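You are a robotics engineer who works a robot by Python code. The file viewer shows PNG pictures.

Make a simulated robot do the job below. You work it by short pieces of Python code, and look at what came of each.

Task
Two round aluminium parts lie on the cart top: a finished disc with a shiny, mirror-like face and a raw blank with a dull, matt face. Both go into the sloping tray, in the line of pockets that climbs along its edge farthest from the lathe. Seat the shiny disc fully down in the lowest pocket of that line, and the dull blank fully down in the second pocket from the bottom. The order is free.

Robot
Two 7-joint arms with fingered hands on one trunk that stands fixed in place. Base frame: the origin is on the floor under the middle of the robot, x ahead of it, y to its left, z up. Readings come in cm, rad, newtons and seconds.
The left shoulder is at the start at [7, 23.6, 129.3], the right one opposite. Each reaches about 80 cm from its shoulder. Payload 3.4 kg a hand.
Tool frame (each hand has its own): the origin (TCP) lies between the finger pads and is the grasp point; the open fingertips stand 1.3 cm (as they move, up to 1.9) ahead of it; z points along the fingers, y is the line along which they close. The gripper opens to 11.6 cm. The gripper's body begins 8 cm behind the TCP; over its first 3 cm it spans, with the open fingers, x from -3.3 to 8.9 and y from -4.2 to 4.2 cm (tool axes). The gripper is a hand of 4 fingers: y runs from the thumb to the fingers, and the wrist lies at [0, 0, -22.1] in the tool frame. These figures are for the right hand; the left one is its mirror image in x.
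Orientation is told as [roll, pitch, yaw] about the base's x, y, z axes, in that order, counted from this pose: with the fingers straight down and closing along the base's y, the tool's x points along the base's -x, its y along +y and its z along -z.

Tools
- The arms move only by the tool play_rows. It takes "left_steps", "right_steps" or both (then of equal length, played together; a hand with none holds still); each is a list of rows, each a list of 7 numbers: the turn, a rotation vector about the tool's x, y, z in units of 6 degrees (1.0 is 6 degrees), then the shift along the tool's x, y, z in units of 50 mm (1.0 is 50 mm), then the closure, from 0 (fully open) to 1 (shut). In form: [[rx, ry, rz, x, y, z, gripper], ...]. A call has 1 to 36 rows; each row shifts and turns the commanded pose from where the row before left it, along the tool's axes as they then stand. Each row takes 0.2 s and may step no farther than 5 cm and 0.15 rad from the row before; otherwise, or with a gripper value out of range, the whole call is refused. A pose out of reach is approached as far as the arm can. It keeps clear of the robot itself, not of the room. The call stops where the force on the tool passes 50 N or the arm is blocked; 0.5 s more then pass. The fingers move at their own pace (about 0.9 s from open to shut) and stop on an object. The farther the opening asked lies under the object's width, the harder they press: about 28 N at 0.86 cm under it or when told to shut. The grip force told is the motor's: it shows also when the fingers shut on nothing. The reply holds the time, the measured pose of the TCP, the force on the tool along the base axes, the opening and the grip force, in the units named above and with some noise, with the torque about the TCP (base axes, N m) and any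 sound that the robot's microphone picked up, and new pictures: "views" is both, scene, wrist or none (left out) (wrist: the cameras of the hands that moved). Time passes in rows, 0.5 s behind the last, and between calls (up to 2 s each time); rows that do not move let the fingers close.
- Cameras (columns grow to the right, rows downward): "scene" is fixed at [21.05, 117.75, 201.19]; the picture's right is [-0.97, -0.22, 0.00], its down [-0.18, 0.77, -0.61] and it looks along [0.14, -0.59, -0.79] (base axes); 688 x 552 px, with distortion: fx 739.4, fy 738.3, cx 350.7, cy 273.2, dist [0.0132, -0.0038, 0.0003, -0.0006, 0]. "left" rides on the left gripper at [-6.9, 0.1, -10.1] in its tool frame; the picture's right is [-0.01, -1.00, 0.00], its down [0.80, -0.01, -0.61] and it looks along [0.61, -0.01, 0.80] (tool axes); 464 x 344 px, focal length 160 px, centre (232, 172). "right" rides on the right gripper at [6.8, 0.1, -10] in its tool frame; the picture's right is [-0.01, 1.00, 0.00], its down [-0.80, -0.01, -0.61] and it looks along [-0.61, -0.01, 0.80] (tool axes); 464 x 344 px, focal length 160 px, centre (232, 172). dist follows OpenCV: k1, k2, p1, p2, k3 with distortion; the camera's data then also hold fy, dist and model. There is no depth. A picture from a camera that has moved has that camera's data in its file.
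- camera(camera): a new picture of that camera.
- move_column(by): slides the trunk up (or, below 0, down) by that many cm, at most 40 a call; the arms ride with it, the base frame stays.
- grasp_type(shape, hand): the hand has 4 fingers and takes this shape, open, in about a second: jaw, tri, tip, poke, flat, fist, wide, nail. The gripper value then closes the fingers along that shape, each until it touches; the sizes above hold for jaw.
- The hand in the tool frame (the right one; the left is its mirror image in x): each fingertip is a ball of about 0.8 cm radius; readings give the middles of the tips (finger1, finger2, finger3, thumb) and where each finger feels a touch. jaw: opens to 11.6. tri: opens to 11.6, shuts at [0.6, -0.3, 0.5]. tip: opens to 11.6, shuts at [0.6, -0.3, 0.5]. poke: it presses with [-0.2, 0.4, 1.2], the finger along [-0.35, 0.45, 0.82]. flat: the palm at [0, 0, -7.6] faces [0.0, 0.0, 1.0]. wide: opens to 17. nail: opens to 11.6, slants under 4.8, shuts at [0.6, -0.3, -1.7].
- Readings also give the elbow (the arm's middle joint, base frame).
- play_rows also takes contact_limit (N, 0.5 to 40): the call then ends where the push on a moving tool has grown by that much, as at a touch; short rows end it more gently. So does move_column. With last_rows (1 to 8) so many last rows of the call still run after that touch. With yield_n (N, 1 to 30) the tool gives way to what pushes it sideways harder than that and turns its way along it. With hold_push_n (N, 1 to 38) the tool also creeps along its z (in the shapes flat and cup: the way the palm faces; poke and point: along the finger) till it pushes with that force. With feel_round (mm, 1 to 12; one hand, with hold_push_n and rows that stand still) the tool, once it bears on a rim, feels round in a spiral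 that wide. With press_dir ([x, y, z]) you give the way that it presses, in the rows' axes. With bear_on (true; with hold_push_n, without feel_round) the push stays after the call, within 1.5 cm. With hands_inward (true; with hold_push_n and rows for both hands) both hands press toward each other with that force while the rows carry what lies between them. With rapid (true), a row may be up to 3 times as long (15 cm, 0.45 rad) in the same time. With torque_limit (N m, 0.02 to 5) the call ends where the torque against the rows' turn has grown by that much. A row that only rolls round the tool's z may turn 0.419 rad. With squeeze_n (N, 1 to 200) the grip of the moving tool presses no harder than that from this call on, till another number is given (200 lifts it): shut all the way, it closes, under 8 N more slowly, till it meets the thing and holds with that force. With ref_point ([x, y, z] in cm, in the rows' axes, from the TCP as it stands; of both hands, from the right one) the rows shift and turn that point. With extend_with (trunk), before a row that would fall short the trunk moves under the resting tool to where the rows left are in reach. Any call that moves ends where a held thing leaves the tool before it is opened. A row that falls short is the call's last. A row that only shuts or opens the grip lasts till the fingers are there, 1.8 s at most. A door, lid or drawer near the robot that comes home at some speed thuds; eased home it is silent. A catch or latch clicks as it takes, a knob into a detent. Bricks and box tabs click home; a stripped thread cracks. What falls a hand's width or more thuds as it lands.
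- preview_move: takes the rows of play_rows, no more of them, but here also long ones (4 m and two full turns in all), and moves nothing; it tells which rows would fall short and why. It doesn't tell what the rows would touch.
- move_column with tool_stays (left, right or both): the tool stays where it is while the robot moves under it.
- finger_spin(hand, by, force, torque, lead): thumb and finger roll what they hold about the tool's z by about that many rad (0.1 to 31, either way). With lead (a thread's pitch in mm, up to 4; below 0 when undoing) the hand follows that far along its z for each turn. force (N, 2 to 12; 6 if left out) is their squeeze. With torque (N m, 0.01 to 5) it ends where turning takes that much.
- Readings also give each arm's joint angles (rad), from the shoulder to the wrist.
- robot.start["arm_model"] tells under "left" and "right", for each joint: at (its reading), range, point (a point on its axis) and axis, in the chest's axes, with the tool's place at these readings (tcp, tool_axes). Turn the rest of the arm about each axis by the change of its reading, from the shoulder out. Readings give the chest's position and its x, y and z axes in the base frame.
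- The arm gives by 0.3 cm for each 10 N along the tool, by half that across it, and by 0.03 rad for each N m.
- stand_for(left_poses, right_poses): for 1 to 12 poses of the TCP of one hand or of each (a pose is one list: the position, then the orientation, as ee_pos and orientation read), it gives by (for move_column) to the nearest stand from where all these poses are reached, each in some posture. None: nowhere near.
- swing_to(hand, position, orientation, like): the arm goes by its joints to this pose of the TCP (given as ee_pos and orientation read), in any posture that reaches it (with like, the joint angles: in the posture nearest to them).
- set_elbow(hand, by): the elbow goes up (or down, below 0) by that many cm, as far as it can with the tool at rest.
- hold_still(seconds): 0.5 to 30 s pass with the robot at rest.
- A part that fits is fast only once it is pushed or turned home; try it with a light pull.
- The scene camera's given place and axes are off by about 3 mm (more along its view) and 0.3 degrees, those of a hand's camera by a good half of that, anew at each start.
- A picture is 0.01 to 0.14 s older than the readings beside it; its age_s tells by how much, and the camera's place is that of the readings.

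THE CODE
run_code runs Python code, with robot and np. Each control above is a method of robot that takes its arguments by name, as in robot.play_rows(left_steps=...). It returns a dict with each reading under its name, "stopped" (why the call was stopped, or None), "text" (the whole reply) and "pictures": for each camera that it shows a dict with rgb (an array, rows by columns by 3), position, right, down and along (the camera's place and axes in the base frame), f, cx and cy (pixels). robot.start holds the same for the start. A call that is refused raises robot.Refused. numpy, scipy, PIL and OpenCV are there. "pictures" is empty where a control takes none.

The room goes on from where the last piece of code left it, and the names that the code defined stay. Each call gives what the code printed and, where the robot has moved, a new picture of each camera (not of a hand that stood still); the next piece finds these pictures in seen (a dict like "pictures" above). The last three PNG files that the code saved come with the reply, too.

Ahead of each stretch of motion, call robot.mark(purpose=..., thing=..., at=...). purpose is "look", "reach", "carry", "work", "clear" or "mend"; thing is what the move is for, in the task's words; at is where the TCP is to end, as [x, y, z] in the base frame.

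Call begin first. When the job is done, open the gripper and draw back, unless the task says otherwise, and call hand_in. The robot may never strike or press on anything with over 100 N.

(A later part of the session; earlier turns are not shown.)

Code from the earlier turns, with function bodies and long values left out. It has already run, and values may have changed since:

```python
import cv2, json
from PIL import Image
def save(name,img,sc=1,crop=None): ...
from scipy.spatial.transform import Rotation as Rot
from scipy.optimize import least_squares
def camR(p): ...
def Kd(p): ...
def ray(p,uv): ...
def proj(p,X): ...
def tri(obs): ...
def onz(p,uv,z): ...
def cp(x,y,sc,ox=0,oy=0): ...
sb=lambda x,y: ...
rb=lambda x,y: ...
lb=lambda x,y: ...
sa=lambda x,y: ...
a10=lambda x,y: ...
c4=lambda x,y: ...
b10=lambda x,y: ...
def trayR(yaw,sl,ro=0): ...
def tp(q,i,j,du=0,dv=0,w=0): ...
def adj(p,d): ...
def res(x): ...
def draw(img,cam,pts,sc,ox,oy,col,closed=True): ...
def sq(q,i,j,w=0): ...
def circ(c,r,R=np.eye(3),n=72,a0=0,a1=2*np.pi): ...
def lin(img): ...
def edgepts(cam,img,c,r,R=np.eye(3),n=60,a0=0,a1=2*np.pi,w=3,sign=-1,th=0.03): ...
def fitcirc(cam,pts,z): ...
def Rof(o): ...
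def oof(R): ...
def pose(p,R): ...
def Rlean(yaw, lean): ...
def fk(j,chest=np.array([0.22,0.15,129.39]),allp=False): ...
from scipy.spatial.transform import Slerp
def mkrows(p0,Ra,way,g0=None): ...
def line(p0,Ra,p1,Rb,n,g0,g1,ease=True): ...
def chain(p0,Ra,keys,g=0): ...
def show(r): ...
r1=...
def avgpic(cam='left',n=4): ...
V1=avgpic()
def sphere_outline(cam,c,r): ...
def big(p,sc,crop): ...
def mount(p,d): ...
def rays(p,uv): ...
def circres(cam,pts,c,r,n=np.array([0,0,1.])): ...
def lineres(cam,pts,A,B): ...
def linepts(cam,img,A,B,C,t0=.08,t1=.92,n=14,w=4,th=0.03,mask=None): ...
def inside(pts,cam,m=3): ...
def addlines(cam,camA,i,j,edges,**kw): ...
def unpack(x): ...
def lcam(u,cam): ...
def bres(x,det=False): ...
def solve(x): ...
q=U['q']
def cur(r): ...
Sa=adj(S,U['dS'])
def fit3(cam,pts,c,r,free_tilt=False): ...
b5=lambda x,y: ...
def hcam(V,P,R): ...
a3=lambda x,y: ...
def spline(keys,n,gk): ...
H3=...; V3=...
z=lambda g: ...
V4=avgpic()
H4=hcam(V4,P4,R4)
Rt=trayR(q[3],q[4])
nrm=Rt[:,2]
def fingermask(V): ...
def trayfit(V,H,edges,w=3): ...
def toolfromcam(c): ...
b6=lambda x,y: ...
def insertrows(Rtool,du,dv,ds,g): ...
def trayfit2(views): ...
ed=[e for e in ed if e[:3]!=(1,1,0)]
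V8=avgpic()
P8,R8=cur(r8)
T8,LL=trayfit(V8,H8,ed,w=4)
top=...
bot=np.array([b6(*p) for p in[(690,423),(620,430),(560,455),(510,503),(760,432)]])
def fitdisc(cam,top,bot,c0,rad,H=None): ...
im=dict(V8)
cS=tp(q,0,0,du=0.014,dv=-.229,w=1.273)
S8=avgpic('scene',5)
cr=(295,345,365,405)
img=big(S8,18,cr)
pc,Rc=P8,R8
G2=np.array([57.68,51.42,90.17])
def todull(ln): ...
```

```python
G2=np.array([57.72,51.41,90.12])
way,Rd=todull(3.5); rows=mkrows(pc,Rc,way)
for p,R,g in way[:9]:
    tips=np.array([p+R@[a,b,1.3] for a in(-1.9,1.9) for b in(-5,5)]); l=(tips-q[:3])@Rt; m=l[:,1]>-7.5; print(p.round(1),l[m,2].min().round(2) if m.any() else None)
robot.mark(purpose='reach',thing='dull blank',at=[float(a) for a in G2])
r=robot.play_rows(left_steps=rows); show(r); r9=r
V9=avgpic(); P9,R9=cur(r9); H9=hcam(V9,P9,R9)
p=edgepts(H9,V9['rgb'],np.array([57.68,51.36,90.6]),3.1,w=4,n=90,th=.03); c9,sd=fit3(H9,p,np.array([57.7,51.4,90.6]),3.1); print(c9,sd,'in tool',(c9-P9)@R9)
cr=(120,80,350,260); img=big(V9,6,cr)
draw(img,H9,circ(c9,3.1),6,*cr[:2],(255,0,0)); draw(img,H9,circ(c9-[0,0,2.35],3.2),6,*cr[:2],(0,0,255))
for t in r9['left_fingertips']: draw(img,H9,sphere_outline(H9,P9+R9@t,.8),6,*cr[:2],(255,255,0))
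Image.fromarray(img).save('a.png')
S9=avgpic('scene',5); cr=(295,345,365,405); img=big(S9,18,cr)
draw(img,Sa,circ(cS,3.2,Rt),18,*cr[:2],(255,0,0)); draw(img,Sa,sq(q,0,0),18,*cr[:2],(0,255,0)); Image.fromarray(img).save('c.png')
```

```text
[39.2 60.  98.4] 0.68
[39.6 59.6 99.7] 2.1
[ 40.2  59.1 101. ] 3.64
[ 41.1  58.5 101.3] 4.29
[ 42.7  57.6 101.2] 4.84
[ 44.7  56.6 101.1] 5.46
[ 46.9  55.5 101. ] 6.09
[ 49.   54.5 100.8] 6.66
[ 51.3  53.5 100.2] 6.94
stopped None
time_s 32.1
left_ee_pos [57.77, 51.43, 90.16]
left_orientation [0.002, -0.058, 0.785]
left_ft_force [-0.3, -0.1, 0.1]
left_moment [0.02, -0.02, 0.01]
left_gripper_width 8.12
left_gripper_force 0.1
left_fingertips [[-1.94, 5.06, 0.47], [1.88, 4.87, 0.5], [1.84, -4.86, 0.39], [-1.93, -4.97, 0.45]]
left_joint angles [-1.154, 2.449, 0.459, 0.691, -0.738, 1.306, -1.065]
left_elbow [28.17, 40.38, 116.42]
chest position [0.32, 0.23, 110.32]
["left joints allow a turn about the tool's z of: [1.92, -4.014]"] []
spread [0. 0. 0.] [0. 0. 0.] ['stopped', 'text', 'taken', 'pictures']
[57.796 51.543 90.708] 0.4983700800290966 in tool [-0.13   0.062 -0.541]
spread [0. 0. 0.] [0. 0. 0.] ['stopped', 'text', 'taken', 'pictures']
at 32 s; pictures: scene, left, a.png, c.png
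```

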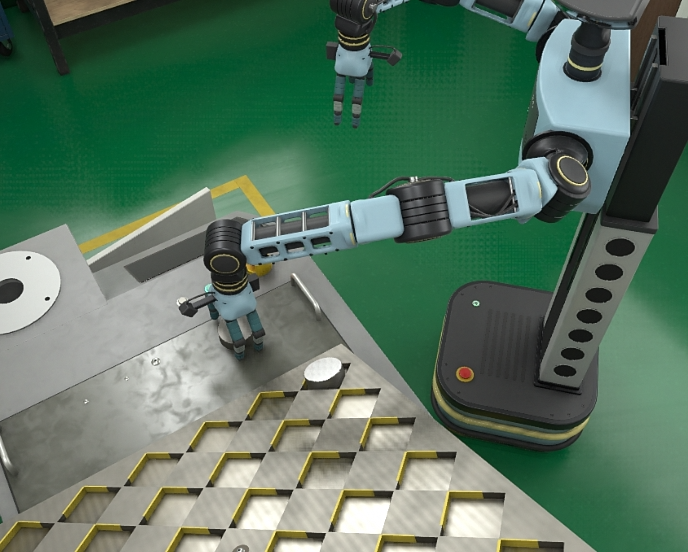

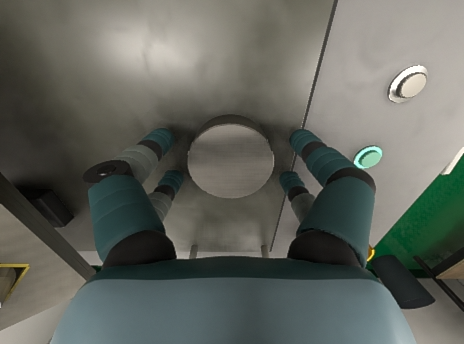

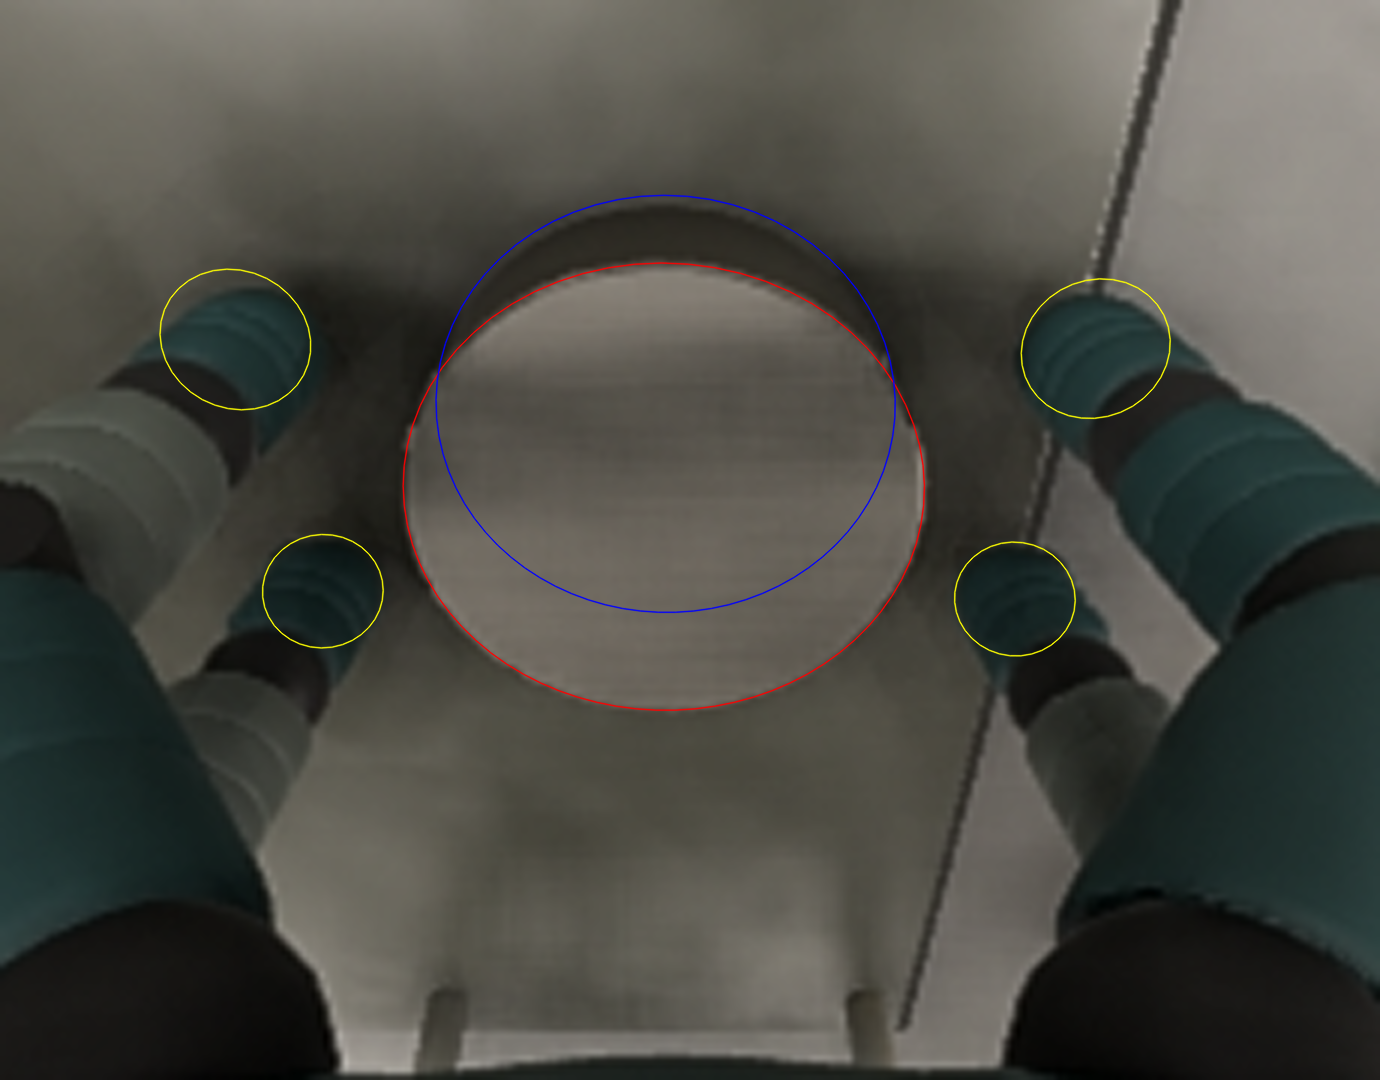

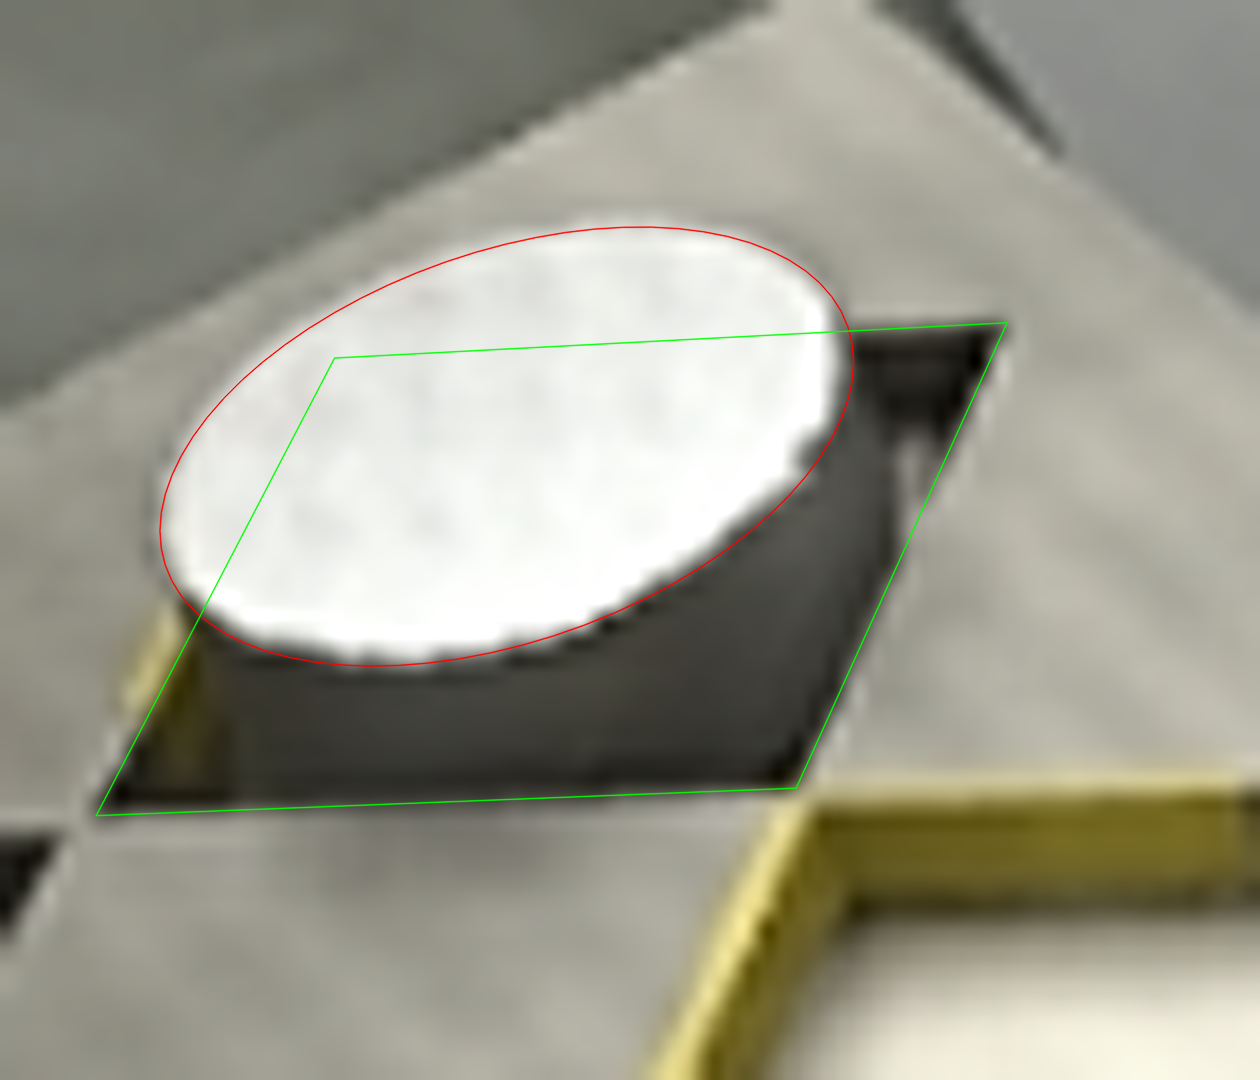

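```python
r=robot.play_rows(left_steps=[[0,0,0,0,0,0.02,.42],z(.52),z(.62),z(.62)],squeeze_n=9); show(r); r10=r; print(r.get('left_mean force'))
V10=avgpic(); P10,R10=cur(r10); H10=hcam(V10,P10,R10)
p=edgepts(H10,V10['rgb'],c9,3.1,w=4,n=90,th=.03); c10,sd=fit3(H10,p,c9,3.2,True); print(c10,sd,'in tool',(c10[:3]-P10)@R10)
cr=(160,100,305,210); img=big(V10,9,cr); Image.fromarray(img).save('b.png')
draw(img,H10,circ(c10[:3],3.2),9,*cr[:2],(255,0,0)); draw(img,H10,circ(c10[:3]-[0,0,2.27],3.2),9,*cr[:2],(0,0,255))
Image.fromarray(img).save('a.png')
```

```text
stopped None
time_s 34.5
left_ee_pos [57.79, 51.42, 90.06]
left_orientation [0.002, -0.058, 0.785]
left_ft_force [-0.3, 1.2, 0.5]
left_moment [-0.03, 0.01, -0.02]
left_gripper_width 4.88
left_gripper_force 9.3
left_fingertips [[-1.91, 3.42, 0.47], [1.93, 3.33, 0.47], [1.91, -3.21, 0.29], [-1.95, -3.2, 0.33]]
left_joint angles [-1.145, 2.468, 0.398, 0.691, -0.679, 1.292, -1.079]
left_elbow [28.01, 39.88, 117.02]
chest position [0.34, 0.24, 110.31]
left_touch [[-1.6, 2.89, 0.32], [1.64, 2.82, 0.53], [1.69, -2.66, 0.46], [-1.68, -2.72, 0.37]]
["left joints allow a turn about the tool's z of: [1.92, -4.014]"] []
[-0.12, 0.14, -0.04]
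spread [0. 0. 0.] [0. 0. 0.] ['stopped', 'text', 'taken', 'pictures']
[57.712 51.355 90.457  0.012 -0.014] 0.5220976156953993 in tool [ 0.077  0.01  -0.402]
at 35 s; pictures: scene, left, b.png, a.png
```

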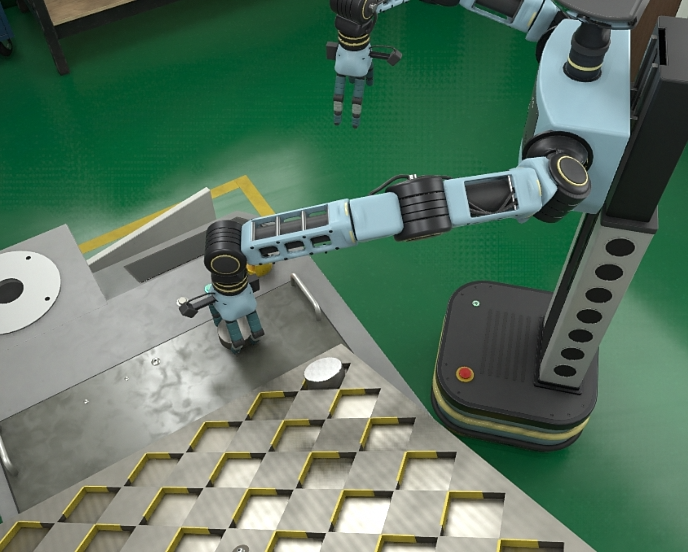

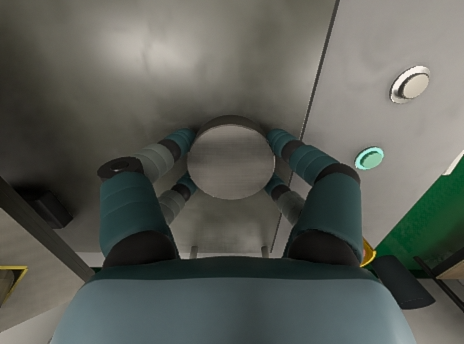

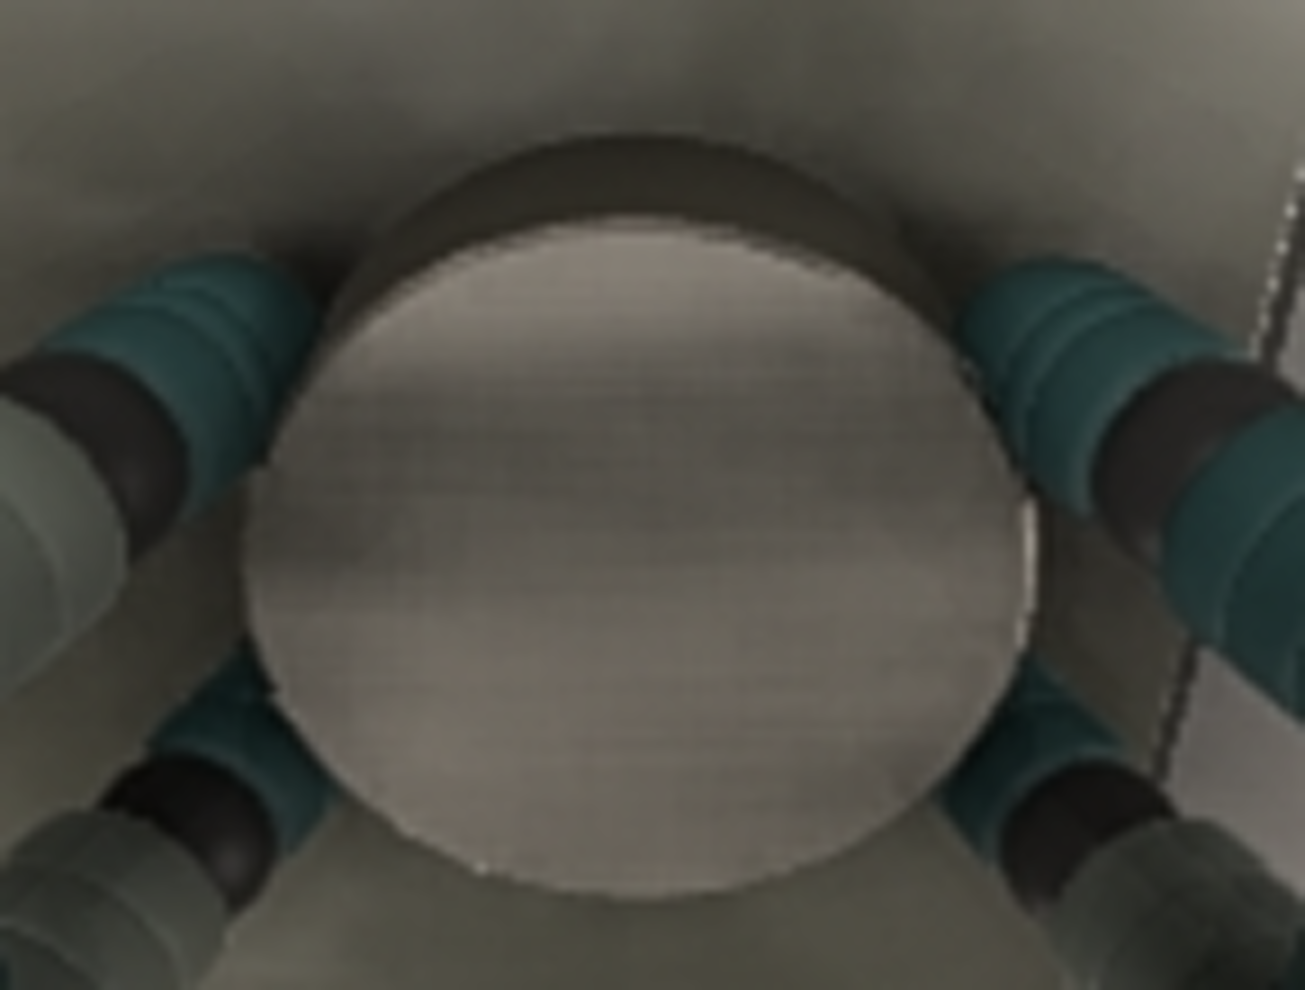

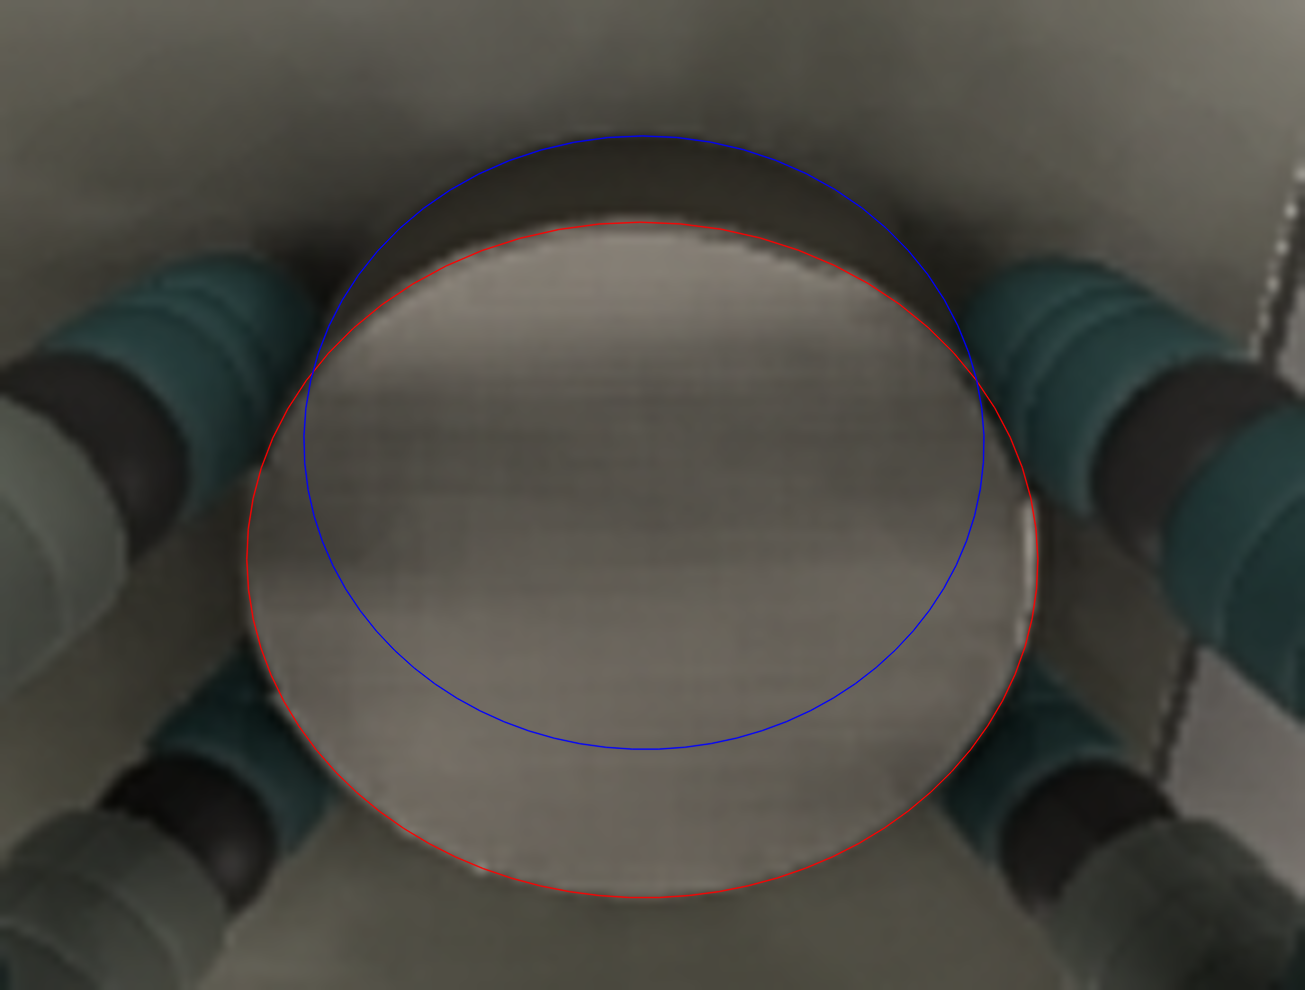

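```python
pc,Rc=P10,R10
dT=np.array([0.07,0.01,-0.41]); Rdisc=R10.T@Rot.from_euler('z',np.pi/4).as_matrix()   # disc frame in the tool
R2p=Rt@Rdisc.T
hov=tp(q,0,1,w=2.27+1.7)-R2p@dT
sl=Slerp([0,1],Rot.from_matrix([Rc,R2p]))
keys=[(0,pc,Rc),(1,pc+[0,0,0.6],Rc),(4,pc+[-1.2,-0.1,5.6],sl(.04).as_matrix()),(9,np.array([48.5,55.3,102.3]),sl(.5).as_matrix()),(13,np.array([40.3,60.3,105.2]),sl(.92).as_matrix()),(17,hov+nrm*1.7+Rt@[.1,-.4,0],R2p),(20,hov,R2p)]
way=spline(keys,20,[(0,.62),(20,.62)])
for p,R,g in way:
    b=circ(p+R@(dT-Rdisc[:,2]*2.27),3.2,R@Rdisc,24); l=(b-q[:3])@Rt; m=l[:,1]>-7.5
    print(p.round(1), l.mean(0).round(1), round(l[m,2].min(),2) if m.any() else None)
rows=mkrows(pc,Rc,way); pv=robot.preview_move(left_steps=rows); print(pv['text'])
robot.mark(purpose='carry',thing='dull blank',at=[float(a) for a in tp(q,0,1,w=1.5)])
if 'every row' in pv['text']:
    r=robot.play_rows(left_steps=rows); show(r); r11=r
    V11=avgpic(); P11,R11=cur(r11); H11=hcam(V11,P11,R11)
    ed2=[(i,j+1,e,a,b) for i,j,e,a,b in ed]+[(1,0,3,.05,.95)]
    T11,LL=trayfit(V11,H11,ed2,w=4); Pt11,Rtool11=toolfromcam(T11)
    print('tool in tray',(Pt11-tp(q,0,1))@Rt, np.degrees(Rot.from_matrix(R2p.T@Rtool11).as_rotvec()),' by readings',(P11-tp(q,0,1))@Rt)
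    cd=Pt11+Rtool11@dT; print('disc',(cd-tp(q,0,1))@Rt)
    cr=(160,70,305,210); img=big(V11,9,cr); Rdd=Rtool11@Rdisc
    draw(img,T11,circ(cd,3.2,Rdd),9,*cr[:2],(255,0,0)); draw(img,T11,circ(cd-Rdd[:,2]*2.27,3.2,Rdd),9,*cr[:2],(0,0,255)); draw(img,T11,sq(q,0,1),9,*cr[:2],(0,255,0))
    Image.fromarray(img).save('a.png')
    img=big(V11,3,(0,0,464,230))
    for ij in[(0,0),(0,1),(1,0),(1,1),(0,2),(1,2),(0,3)]: draw(img,T11,sq(q,*ij),3,0,0,(255,0,0))
    for A,B,pts in LL:
        for p in pts: cv2.circle(img,tuple(((p+.5)*3-.5).round().astype(int)),2,(0,255,0),-1)
    draw(img,T11,circ(cS,3.2,Rt),3,0,0,(255,0,255))
    Image.fromarray(img).save('b.png')
```

```text
[57.8 51.4 90.7] [  7.1 -21.4   3. ] None
[57.6 51.4 92. ] [  7.  -20.6   4.1] None
[57.2 51.3 93.9] [  6.6 -19.4   5.6] None
[56.6 51.3 95.7] [  6.2 -18.2   6.9] None
[55.6 51.6 97.2] [  5.7 -16.7   7.8] None
[54.2 52.3 98.6] [  5.1 -14.6   8.3] None
[ 52.4  53.2 100. ] [  4.5 -12.1   8.6] None
[ 50.4  54.3 101.3] [ 3.9 -9.5  8.6] 7.59
[ 48.5  55.3 102.3] [ 3.3 -7.1  8.4] 7.63
[ 46.5  56.4 103.2] [ 2.6 -4.6  8.2] 7.53
[ 44.3  57.7 104.1] [ 2.  -2.   7.7] 7.28
[ 42.2  59.  104.8] [1.4 0.6 7.1] 6.85
[ 40.3  60.3 105.2] [1.  2.8 6.4] 6.24
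[ 38.6  61.6 105.4] [0.7 4.8 5.5] 5.45
[ 36.9  62.9 105.6] [0.5 6.8 4.7] 4.61
[ 35.6  64.1 105.7] [0.3 8.4 3.9] 3.88
[ 34.7  64.8 105.8] [0.2 9.4 3.4] 3.4
[ 34.3  65.2 105.6] [0.2 9.8 3. ] 2.96
[ 34.   65.5 105.1] [ 0.1 10.   2.3] 2.34
[ 33.8  65.6 104.5] [0.1 9.8 1.7] 1.7
every row is in reach
left fingertips at the last pose, as now bent (base frame): [[32.8, 69.1, 105.7], [30.1, 66.5, 105.5], [34.1, 62.5, 102.4], [36.9, 65.0, 102.6]]
stopped None
time_s 39.1
left_ee_pos [33.76, 65.57, 104.59]
left_orientation [0.51, -0.055, 0.755]
left_ft_force [-0.5, 0.2, -1.6]
left_moment [-0.01, -0.02, 0.02]
left_gripper_width 4.87
left_gripper_force 8.8
left_fingertips [[-1.89, 3.25, 0.55], [1.89, 3.23, 0.5], [1.91, -3.21, 0.29], [-1.95, -3.2, 0.33]]
left_joint angles [-0.12, 2.246, -0.22, 1.351, -1.311, 1.606, -1.086]
left_elbow [11.81, 45.16, 126.26]
chest position [0.27, 0.21, 110.36]
left_touch [[-1.63, 2.91, 0.37], [1.62, 2.67, 0.59], [1.59, -2.7, 0.54], [-1.78, -2.75, 0.36]]
["left joints allow a turn about the tool's z of: [1.92, -4.189]"] []
spread [0. 0. 0.] [0. 0. 0.] ['stopped', 'text', 'taken', 'pictures']
corr [ 0.21  -0.032  0.013  0.001 -0.002 -0.   ] sd [0.025 0.035 0.024 0.003 0.001 0.001] rms 0.5068491917754548
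tool in tray [ 0.057 -0.154  3.608] [ 0.179 -0.169 -0.158]  by readings [0.049 0.078 3.628]
disc [-0.038 -0.144  4.013]
at 39 s; pictures: scene, left, a.png, b.png
```

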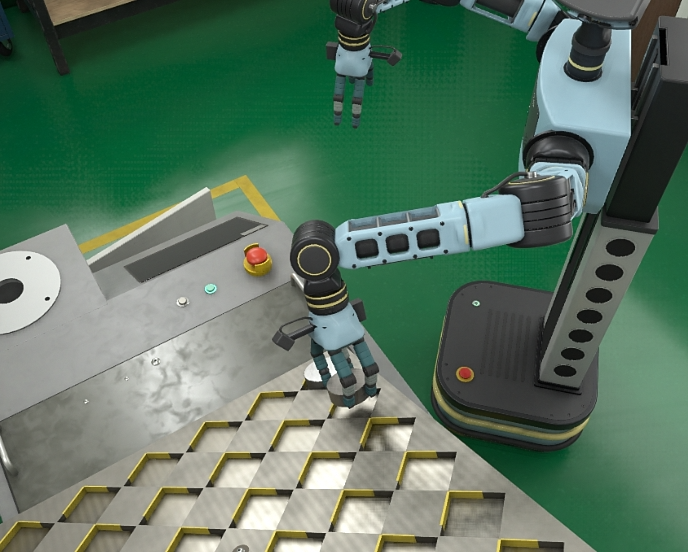

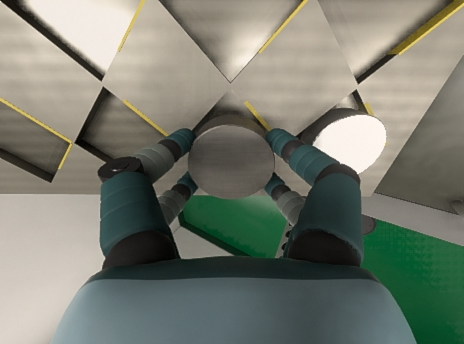

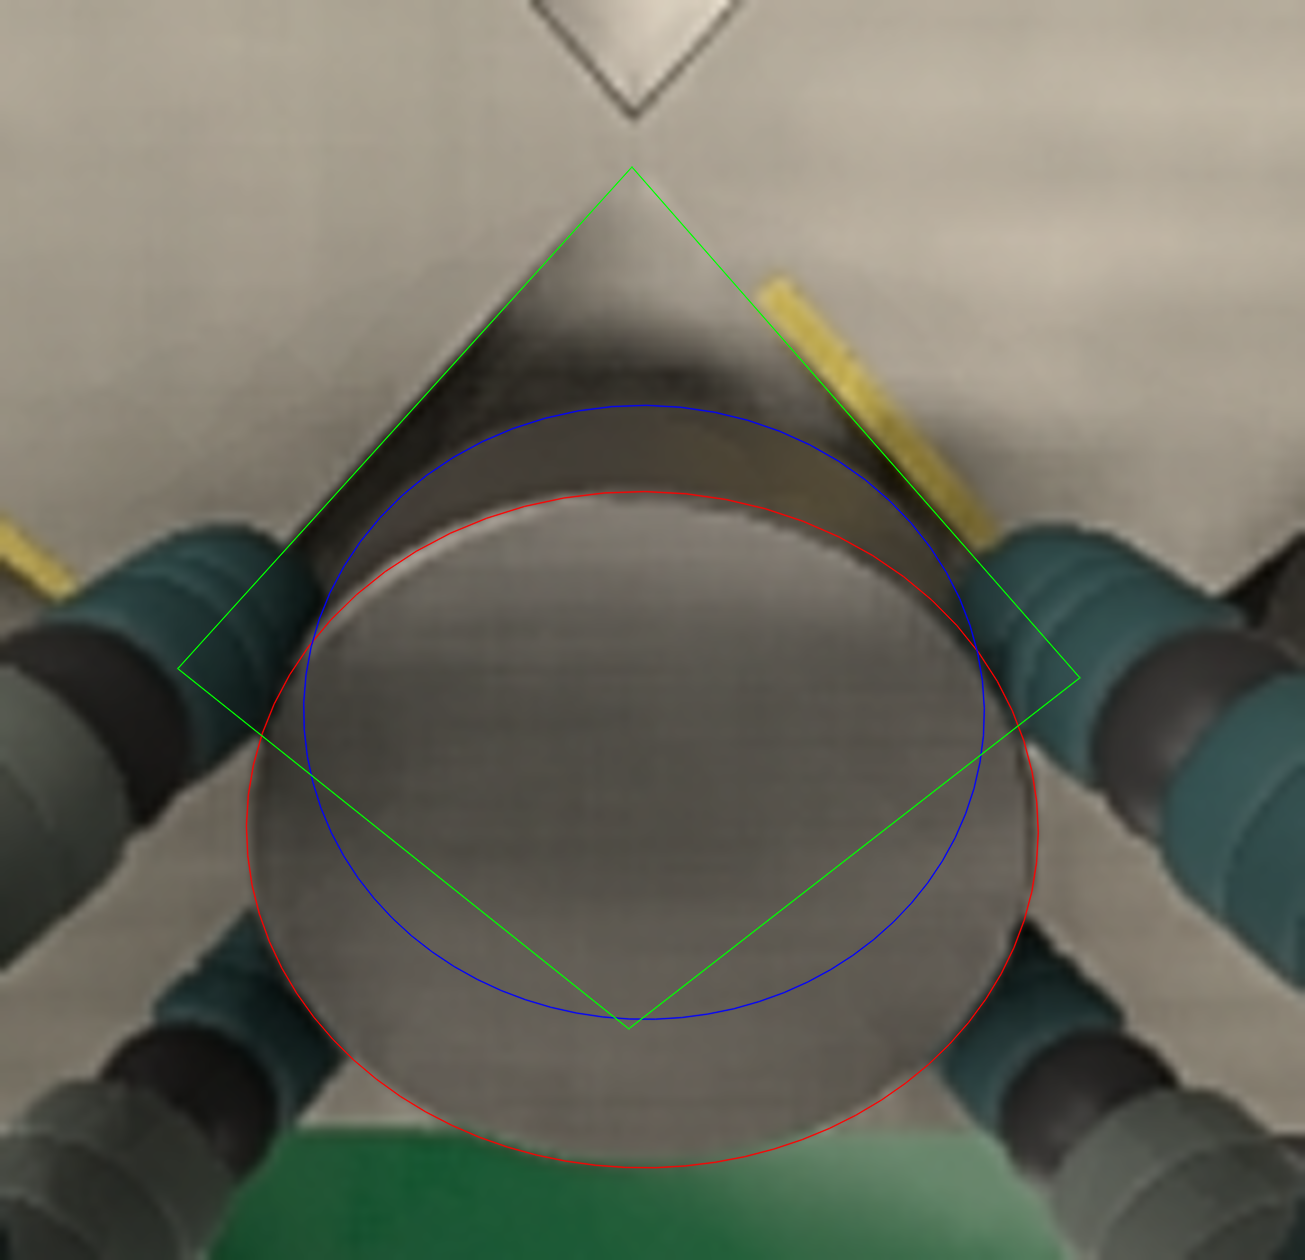

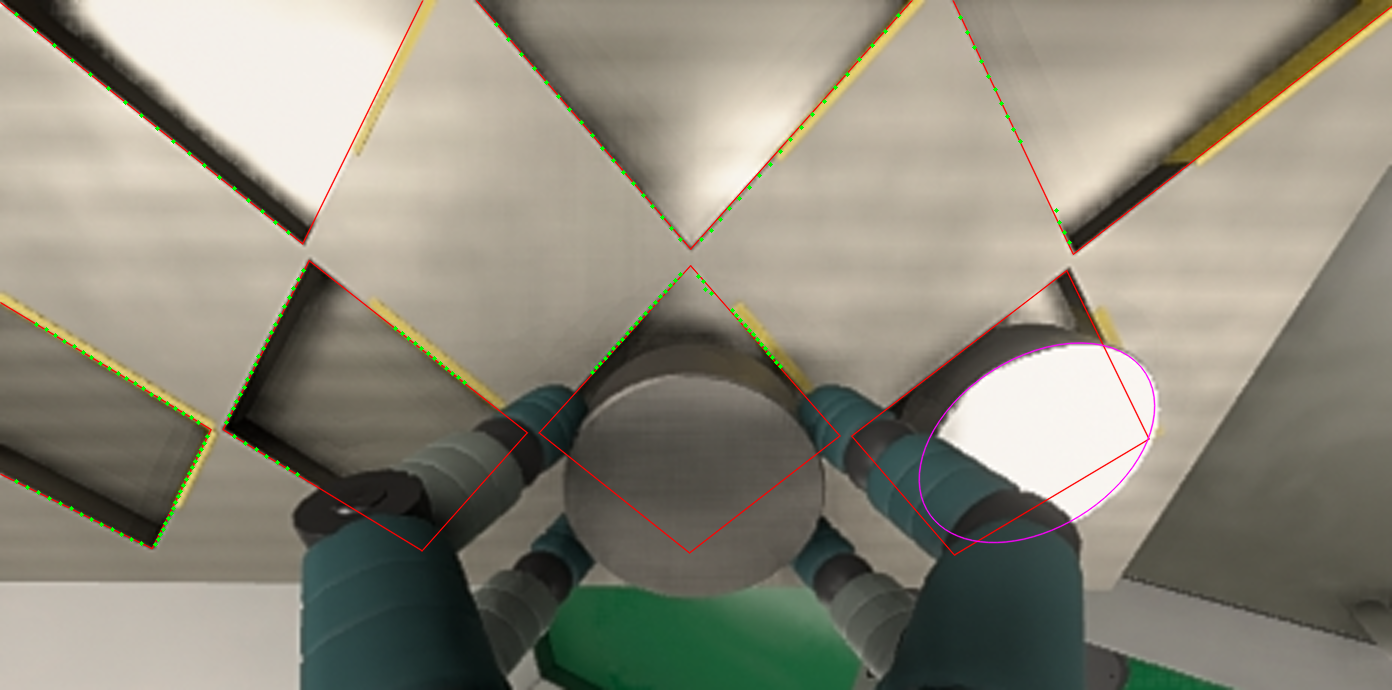

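```python
rows=insertrows(Rtool11,0.06,0.15,[.4,.45,.4,.3,.18]+[.12]*8,.62)
r=robot.play_rows(left_steps=rows,contact_limit=3.5); show(r); r12=r
V12=avgpic(); P12,R12=cur(r12); H12=hcam(V12,P12,R12)
T12,LL=trayfit(V12,H12,ed2,w=5); Pt12,Rtool12=toolfromcam(T12)
print('tool in tray',(Pt12-tp(q,0,1))@Rt,' by readings',(P12-tp(q,0,1))@Rt)
cd=Pt12+Rtool12@dT; print('disc',(cd-tp(q,0,1))@Rt)
cr=(160,70,305,210); img=big(V12,9,cr); Rdd=Rtool12@Rdisc
draw(img,T12,circ(cd,3.2,Rdd),9,*cr[:2],(255,0,0)); draw(img,T12,circ(cd-Rdd[:,2]*2.27,3.2,Rdd),9,*cr[:2],(0,0,255)); draw(img,T12,sq(q,0,1),9,*cr[:2],(0,255,0))
Image.fromarray(img).save('a.png')
```

```text
stopped stopped in row 11 (left hand): the force on the tool changed by as much as was asked; the commanded pose now lies on the row's line, as far along as the tool got
time_s 41.8
left_ee_pos [32.97, 66.31, 102.77]
left_orientation [0.511, -0.051, 0.756]
left_ft_force [1.8, 0.9, 0.0]
left_moment [-0.02, 0.0, 0.03]
left_gripper_width 4.9
left_gripper_force 8.7
left_fingertips [[-1.89, 3.25, 0.55], [1.89, 3.23, 0.5], [1.88, -3.18, 0.46], [-1.95, -3.2, 0.33]]
left_joint angles [-0.098, 2.218, -0.265, 1.374, -1.333, 1.573, -1.079]
left_elbow [11.23, 45.86, 125.85]
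chest position [0.28, 0.17, 110.36]
left_touch [[-1.66, 2.81, 0.49], [1.67, 2.88, 0.67], [1.65, -2.82, 0.57], [-1.66, -2.78, 0.44]]
["left joints allow a turn about the tool's z of: [1.92, -4.189]", "stopped in row 11 (left hand): the force on the tool changed by as much as was asked; the commanded pose now lies on the row's line, as far along as the tool got"] []
spread [0. 0. 0.] [0. 0. 0.] ['stopped', 'text', 'taken', 'pictures']
corr [ 0.116  0.046 -0.128  0.    -0.003 -0.   ] sd [0.021 0.027 0.018 0.002 0.001 0.001] rms 0.6231503036746356
tool in tray [ 0.044 -0.016  1.646]  by readings [0.013 0.136 1.512]
disc [-0.05  -0.006  2.051]
at 42 s; pictures: scene, left, a.png
```

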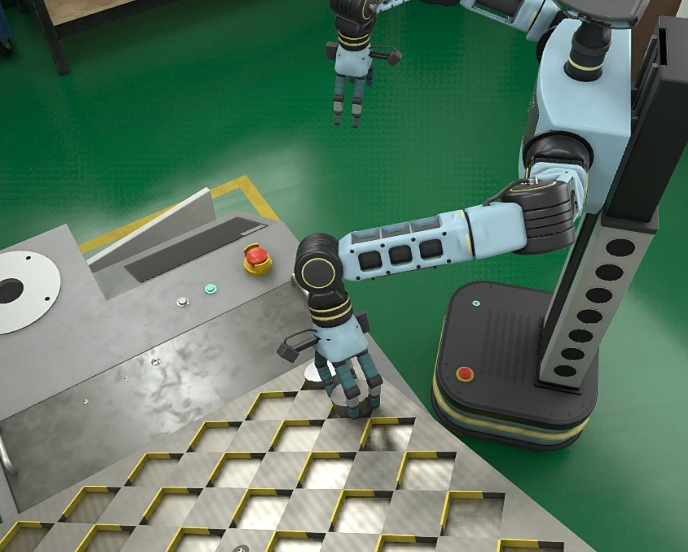

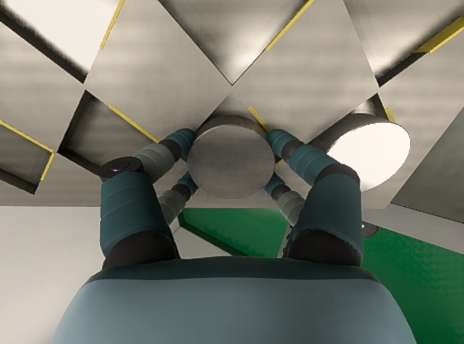

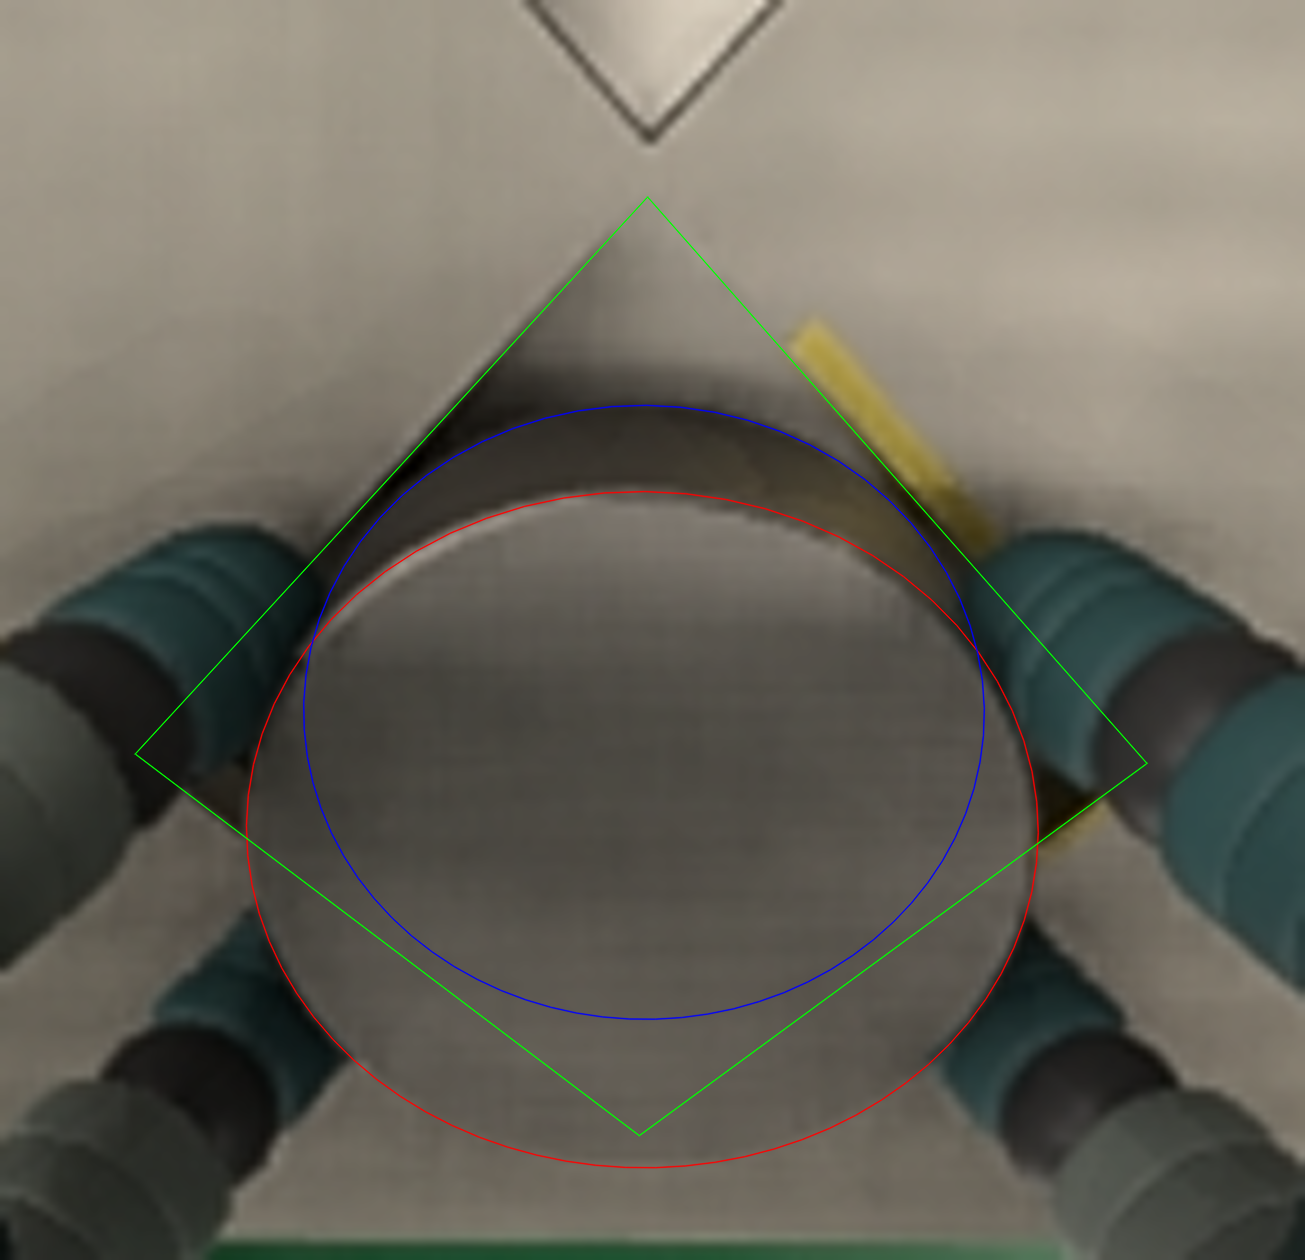

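```python
robot.mark(purpose='clear',thing='dull blank',at=[float(a) for a in tp(q,0,1,dv=-3,w=13)])
r=robot.play_rows(left_steps=[z(.55),z(.49),z(.42)]); show(r); r13=r
V13=avgpic(); P13,R13=cur(r13); H13=hcam(V13,P13,R13)
T13,LL=trayfit(V13,H13,ed2,w=5); Pt13,Rtool13=toolfromcam(T13)
print('tool in tray',(Pt13-tp(q,0,1))@Rt)
cD=tp(q,0,1,du=0.0,dv=-.229,w=1.273)
im=dict(V13); im['rgb']=(np.clip((V13['rgb']/255.)**0.6,0,1)*255).astype(np.uint8)
cr=(170,90,300,205); img=big(im,10,cr); Image.fromarray(img).save('b.png')
draw(img,T13,circ(cD,3.2,Rt),10,*cr[:2],(255,0,0)); draw(img,T13,circ(cD-nrm*2.27,3.2,Rt),10,*cr[:2],(0,0,255)); draw(img,T13,sq(q,0,1),10,*cr[:2],(0,255,0))
Image.fromarray(img).save('a.png')
S13=avgpic('scene',5); cr=(295,345,395,430); img=big(S13,13,cr)
for c in(cS,cD): draw(img,Sa,circ(c,3.2,Rt),13,*cr[:2],(255,0,0))
Image.fromarray(img).save('c.png')
```

```text
stopped None
time_s 43.9
left_ee_pos [32.94, 66.37, 102.8]
left_orientation [0.51, -0.055, 0.755]
left_ft_force [0.7, -0.4, 0.6]
left_moment [-0.04, 0.03, -0.02]
left_gripper_width 6.57
left_gripper_force 0.1
left_fingertips [[-1.87, 4.06, 0.5], [1.92, 4.05, 0.44], [1.98, -4.25, 0.36], [-1.74, -4.2, 0.42]]
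left_joint angles [-0.099, 2.217, -0.265, 1.372, -1.335, 1.571, -1.08]
left_elbow [11.57, 46.12, 125.72]
chest position [0.24, 0.16, 110.36]
left_touch [None, [2.29, 4.53, 1.29], [2.33, -4.62, 1.29], None]
["left joints allow a turn about the tool's z of: [1.92, -4.189]"] []
spread [0. 0. 0.] [0. 0. 0.] ['stopped', 'text', 'taken', 'pictures']
corr [ 0.17  -0.003 -0.096  0.002 -0.002 -0.   ] sd [0.021 0.027 0.018 0.002 0.001 0.001] rms 0.5993390772761321
tool in tray [0.07  0.015 1.598]
spread [0. 0. 0.] [0. 0. 0.] ['stopped', 'text', 'taken', 'pictures']
at 44 s; pictures: scene, left, b.png, a.png, c.png
```

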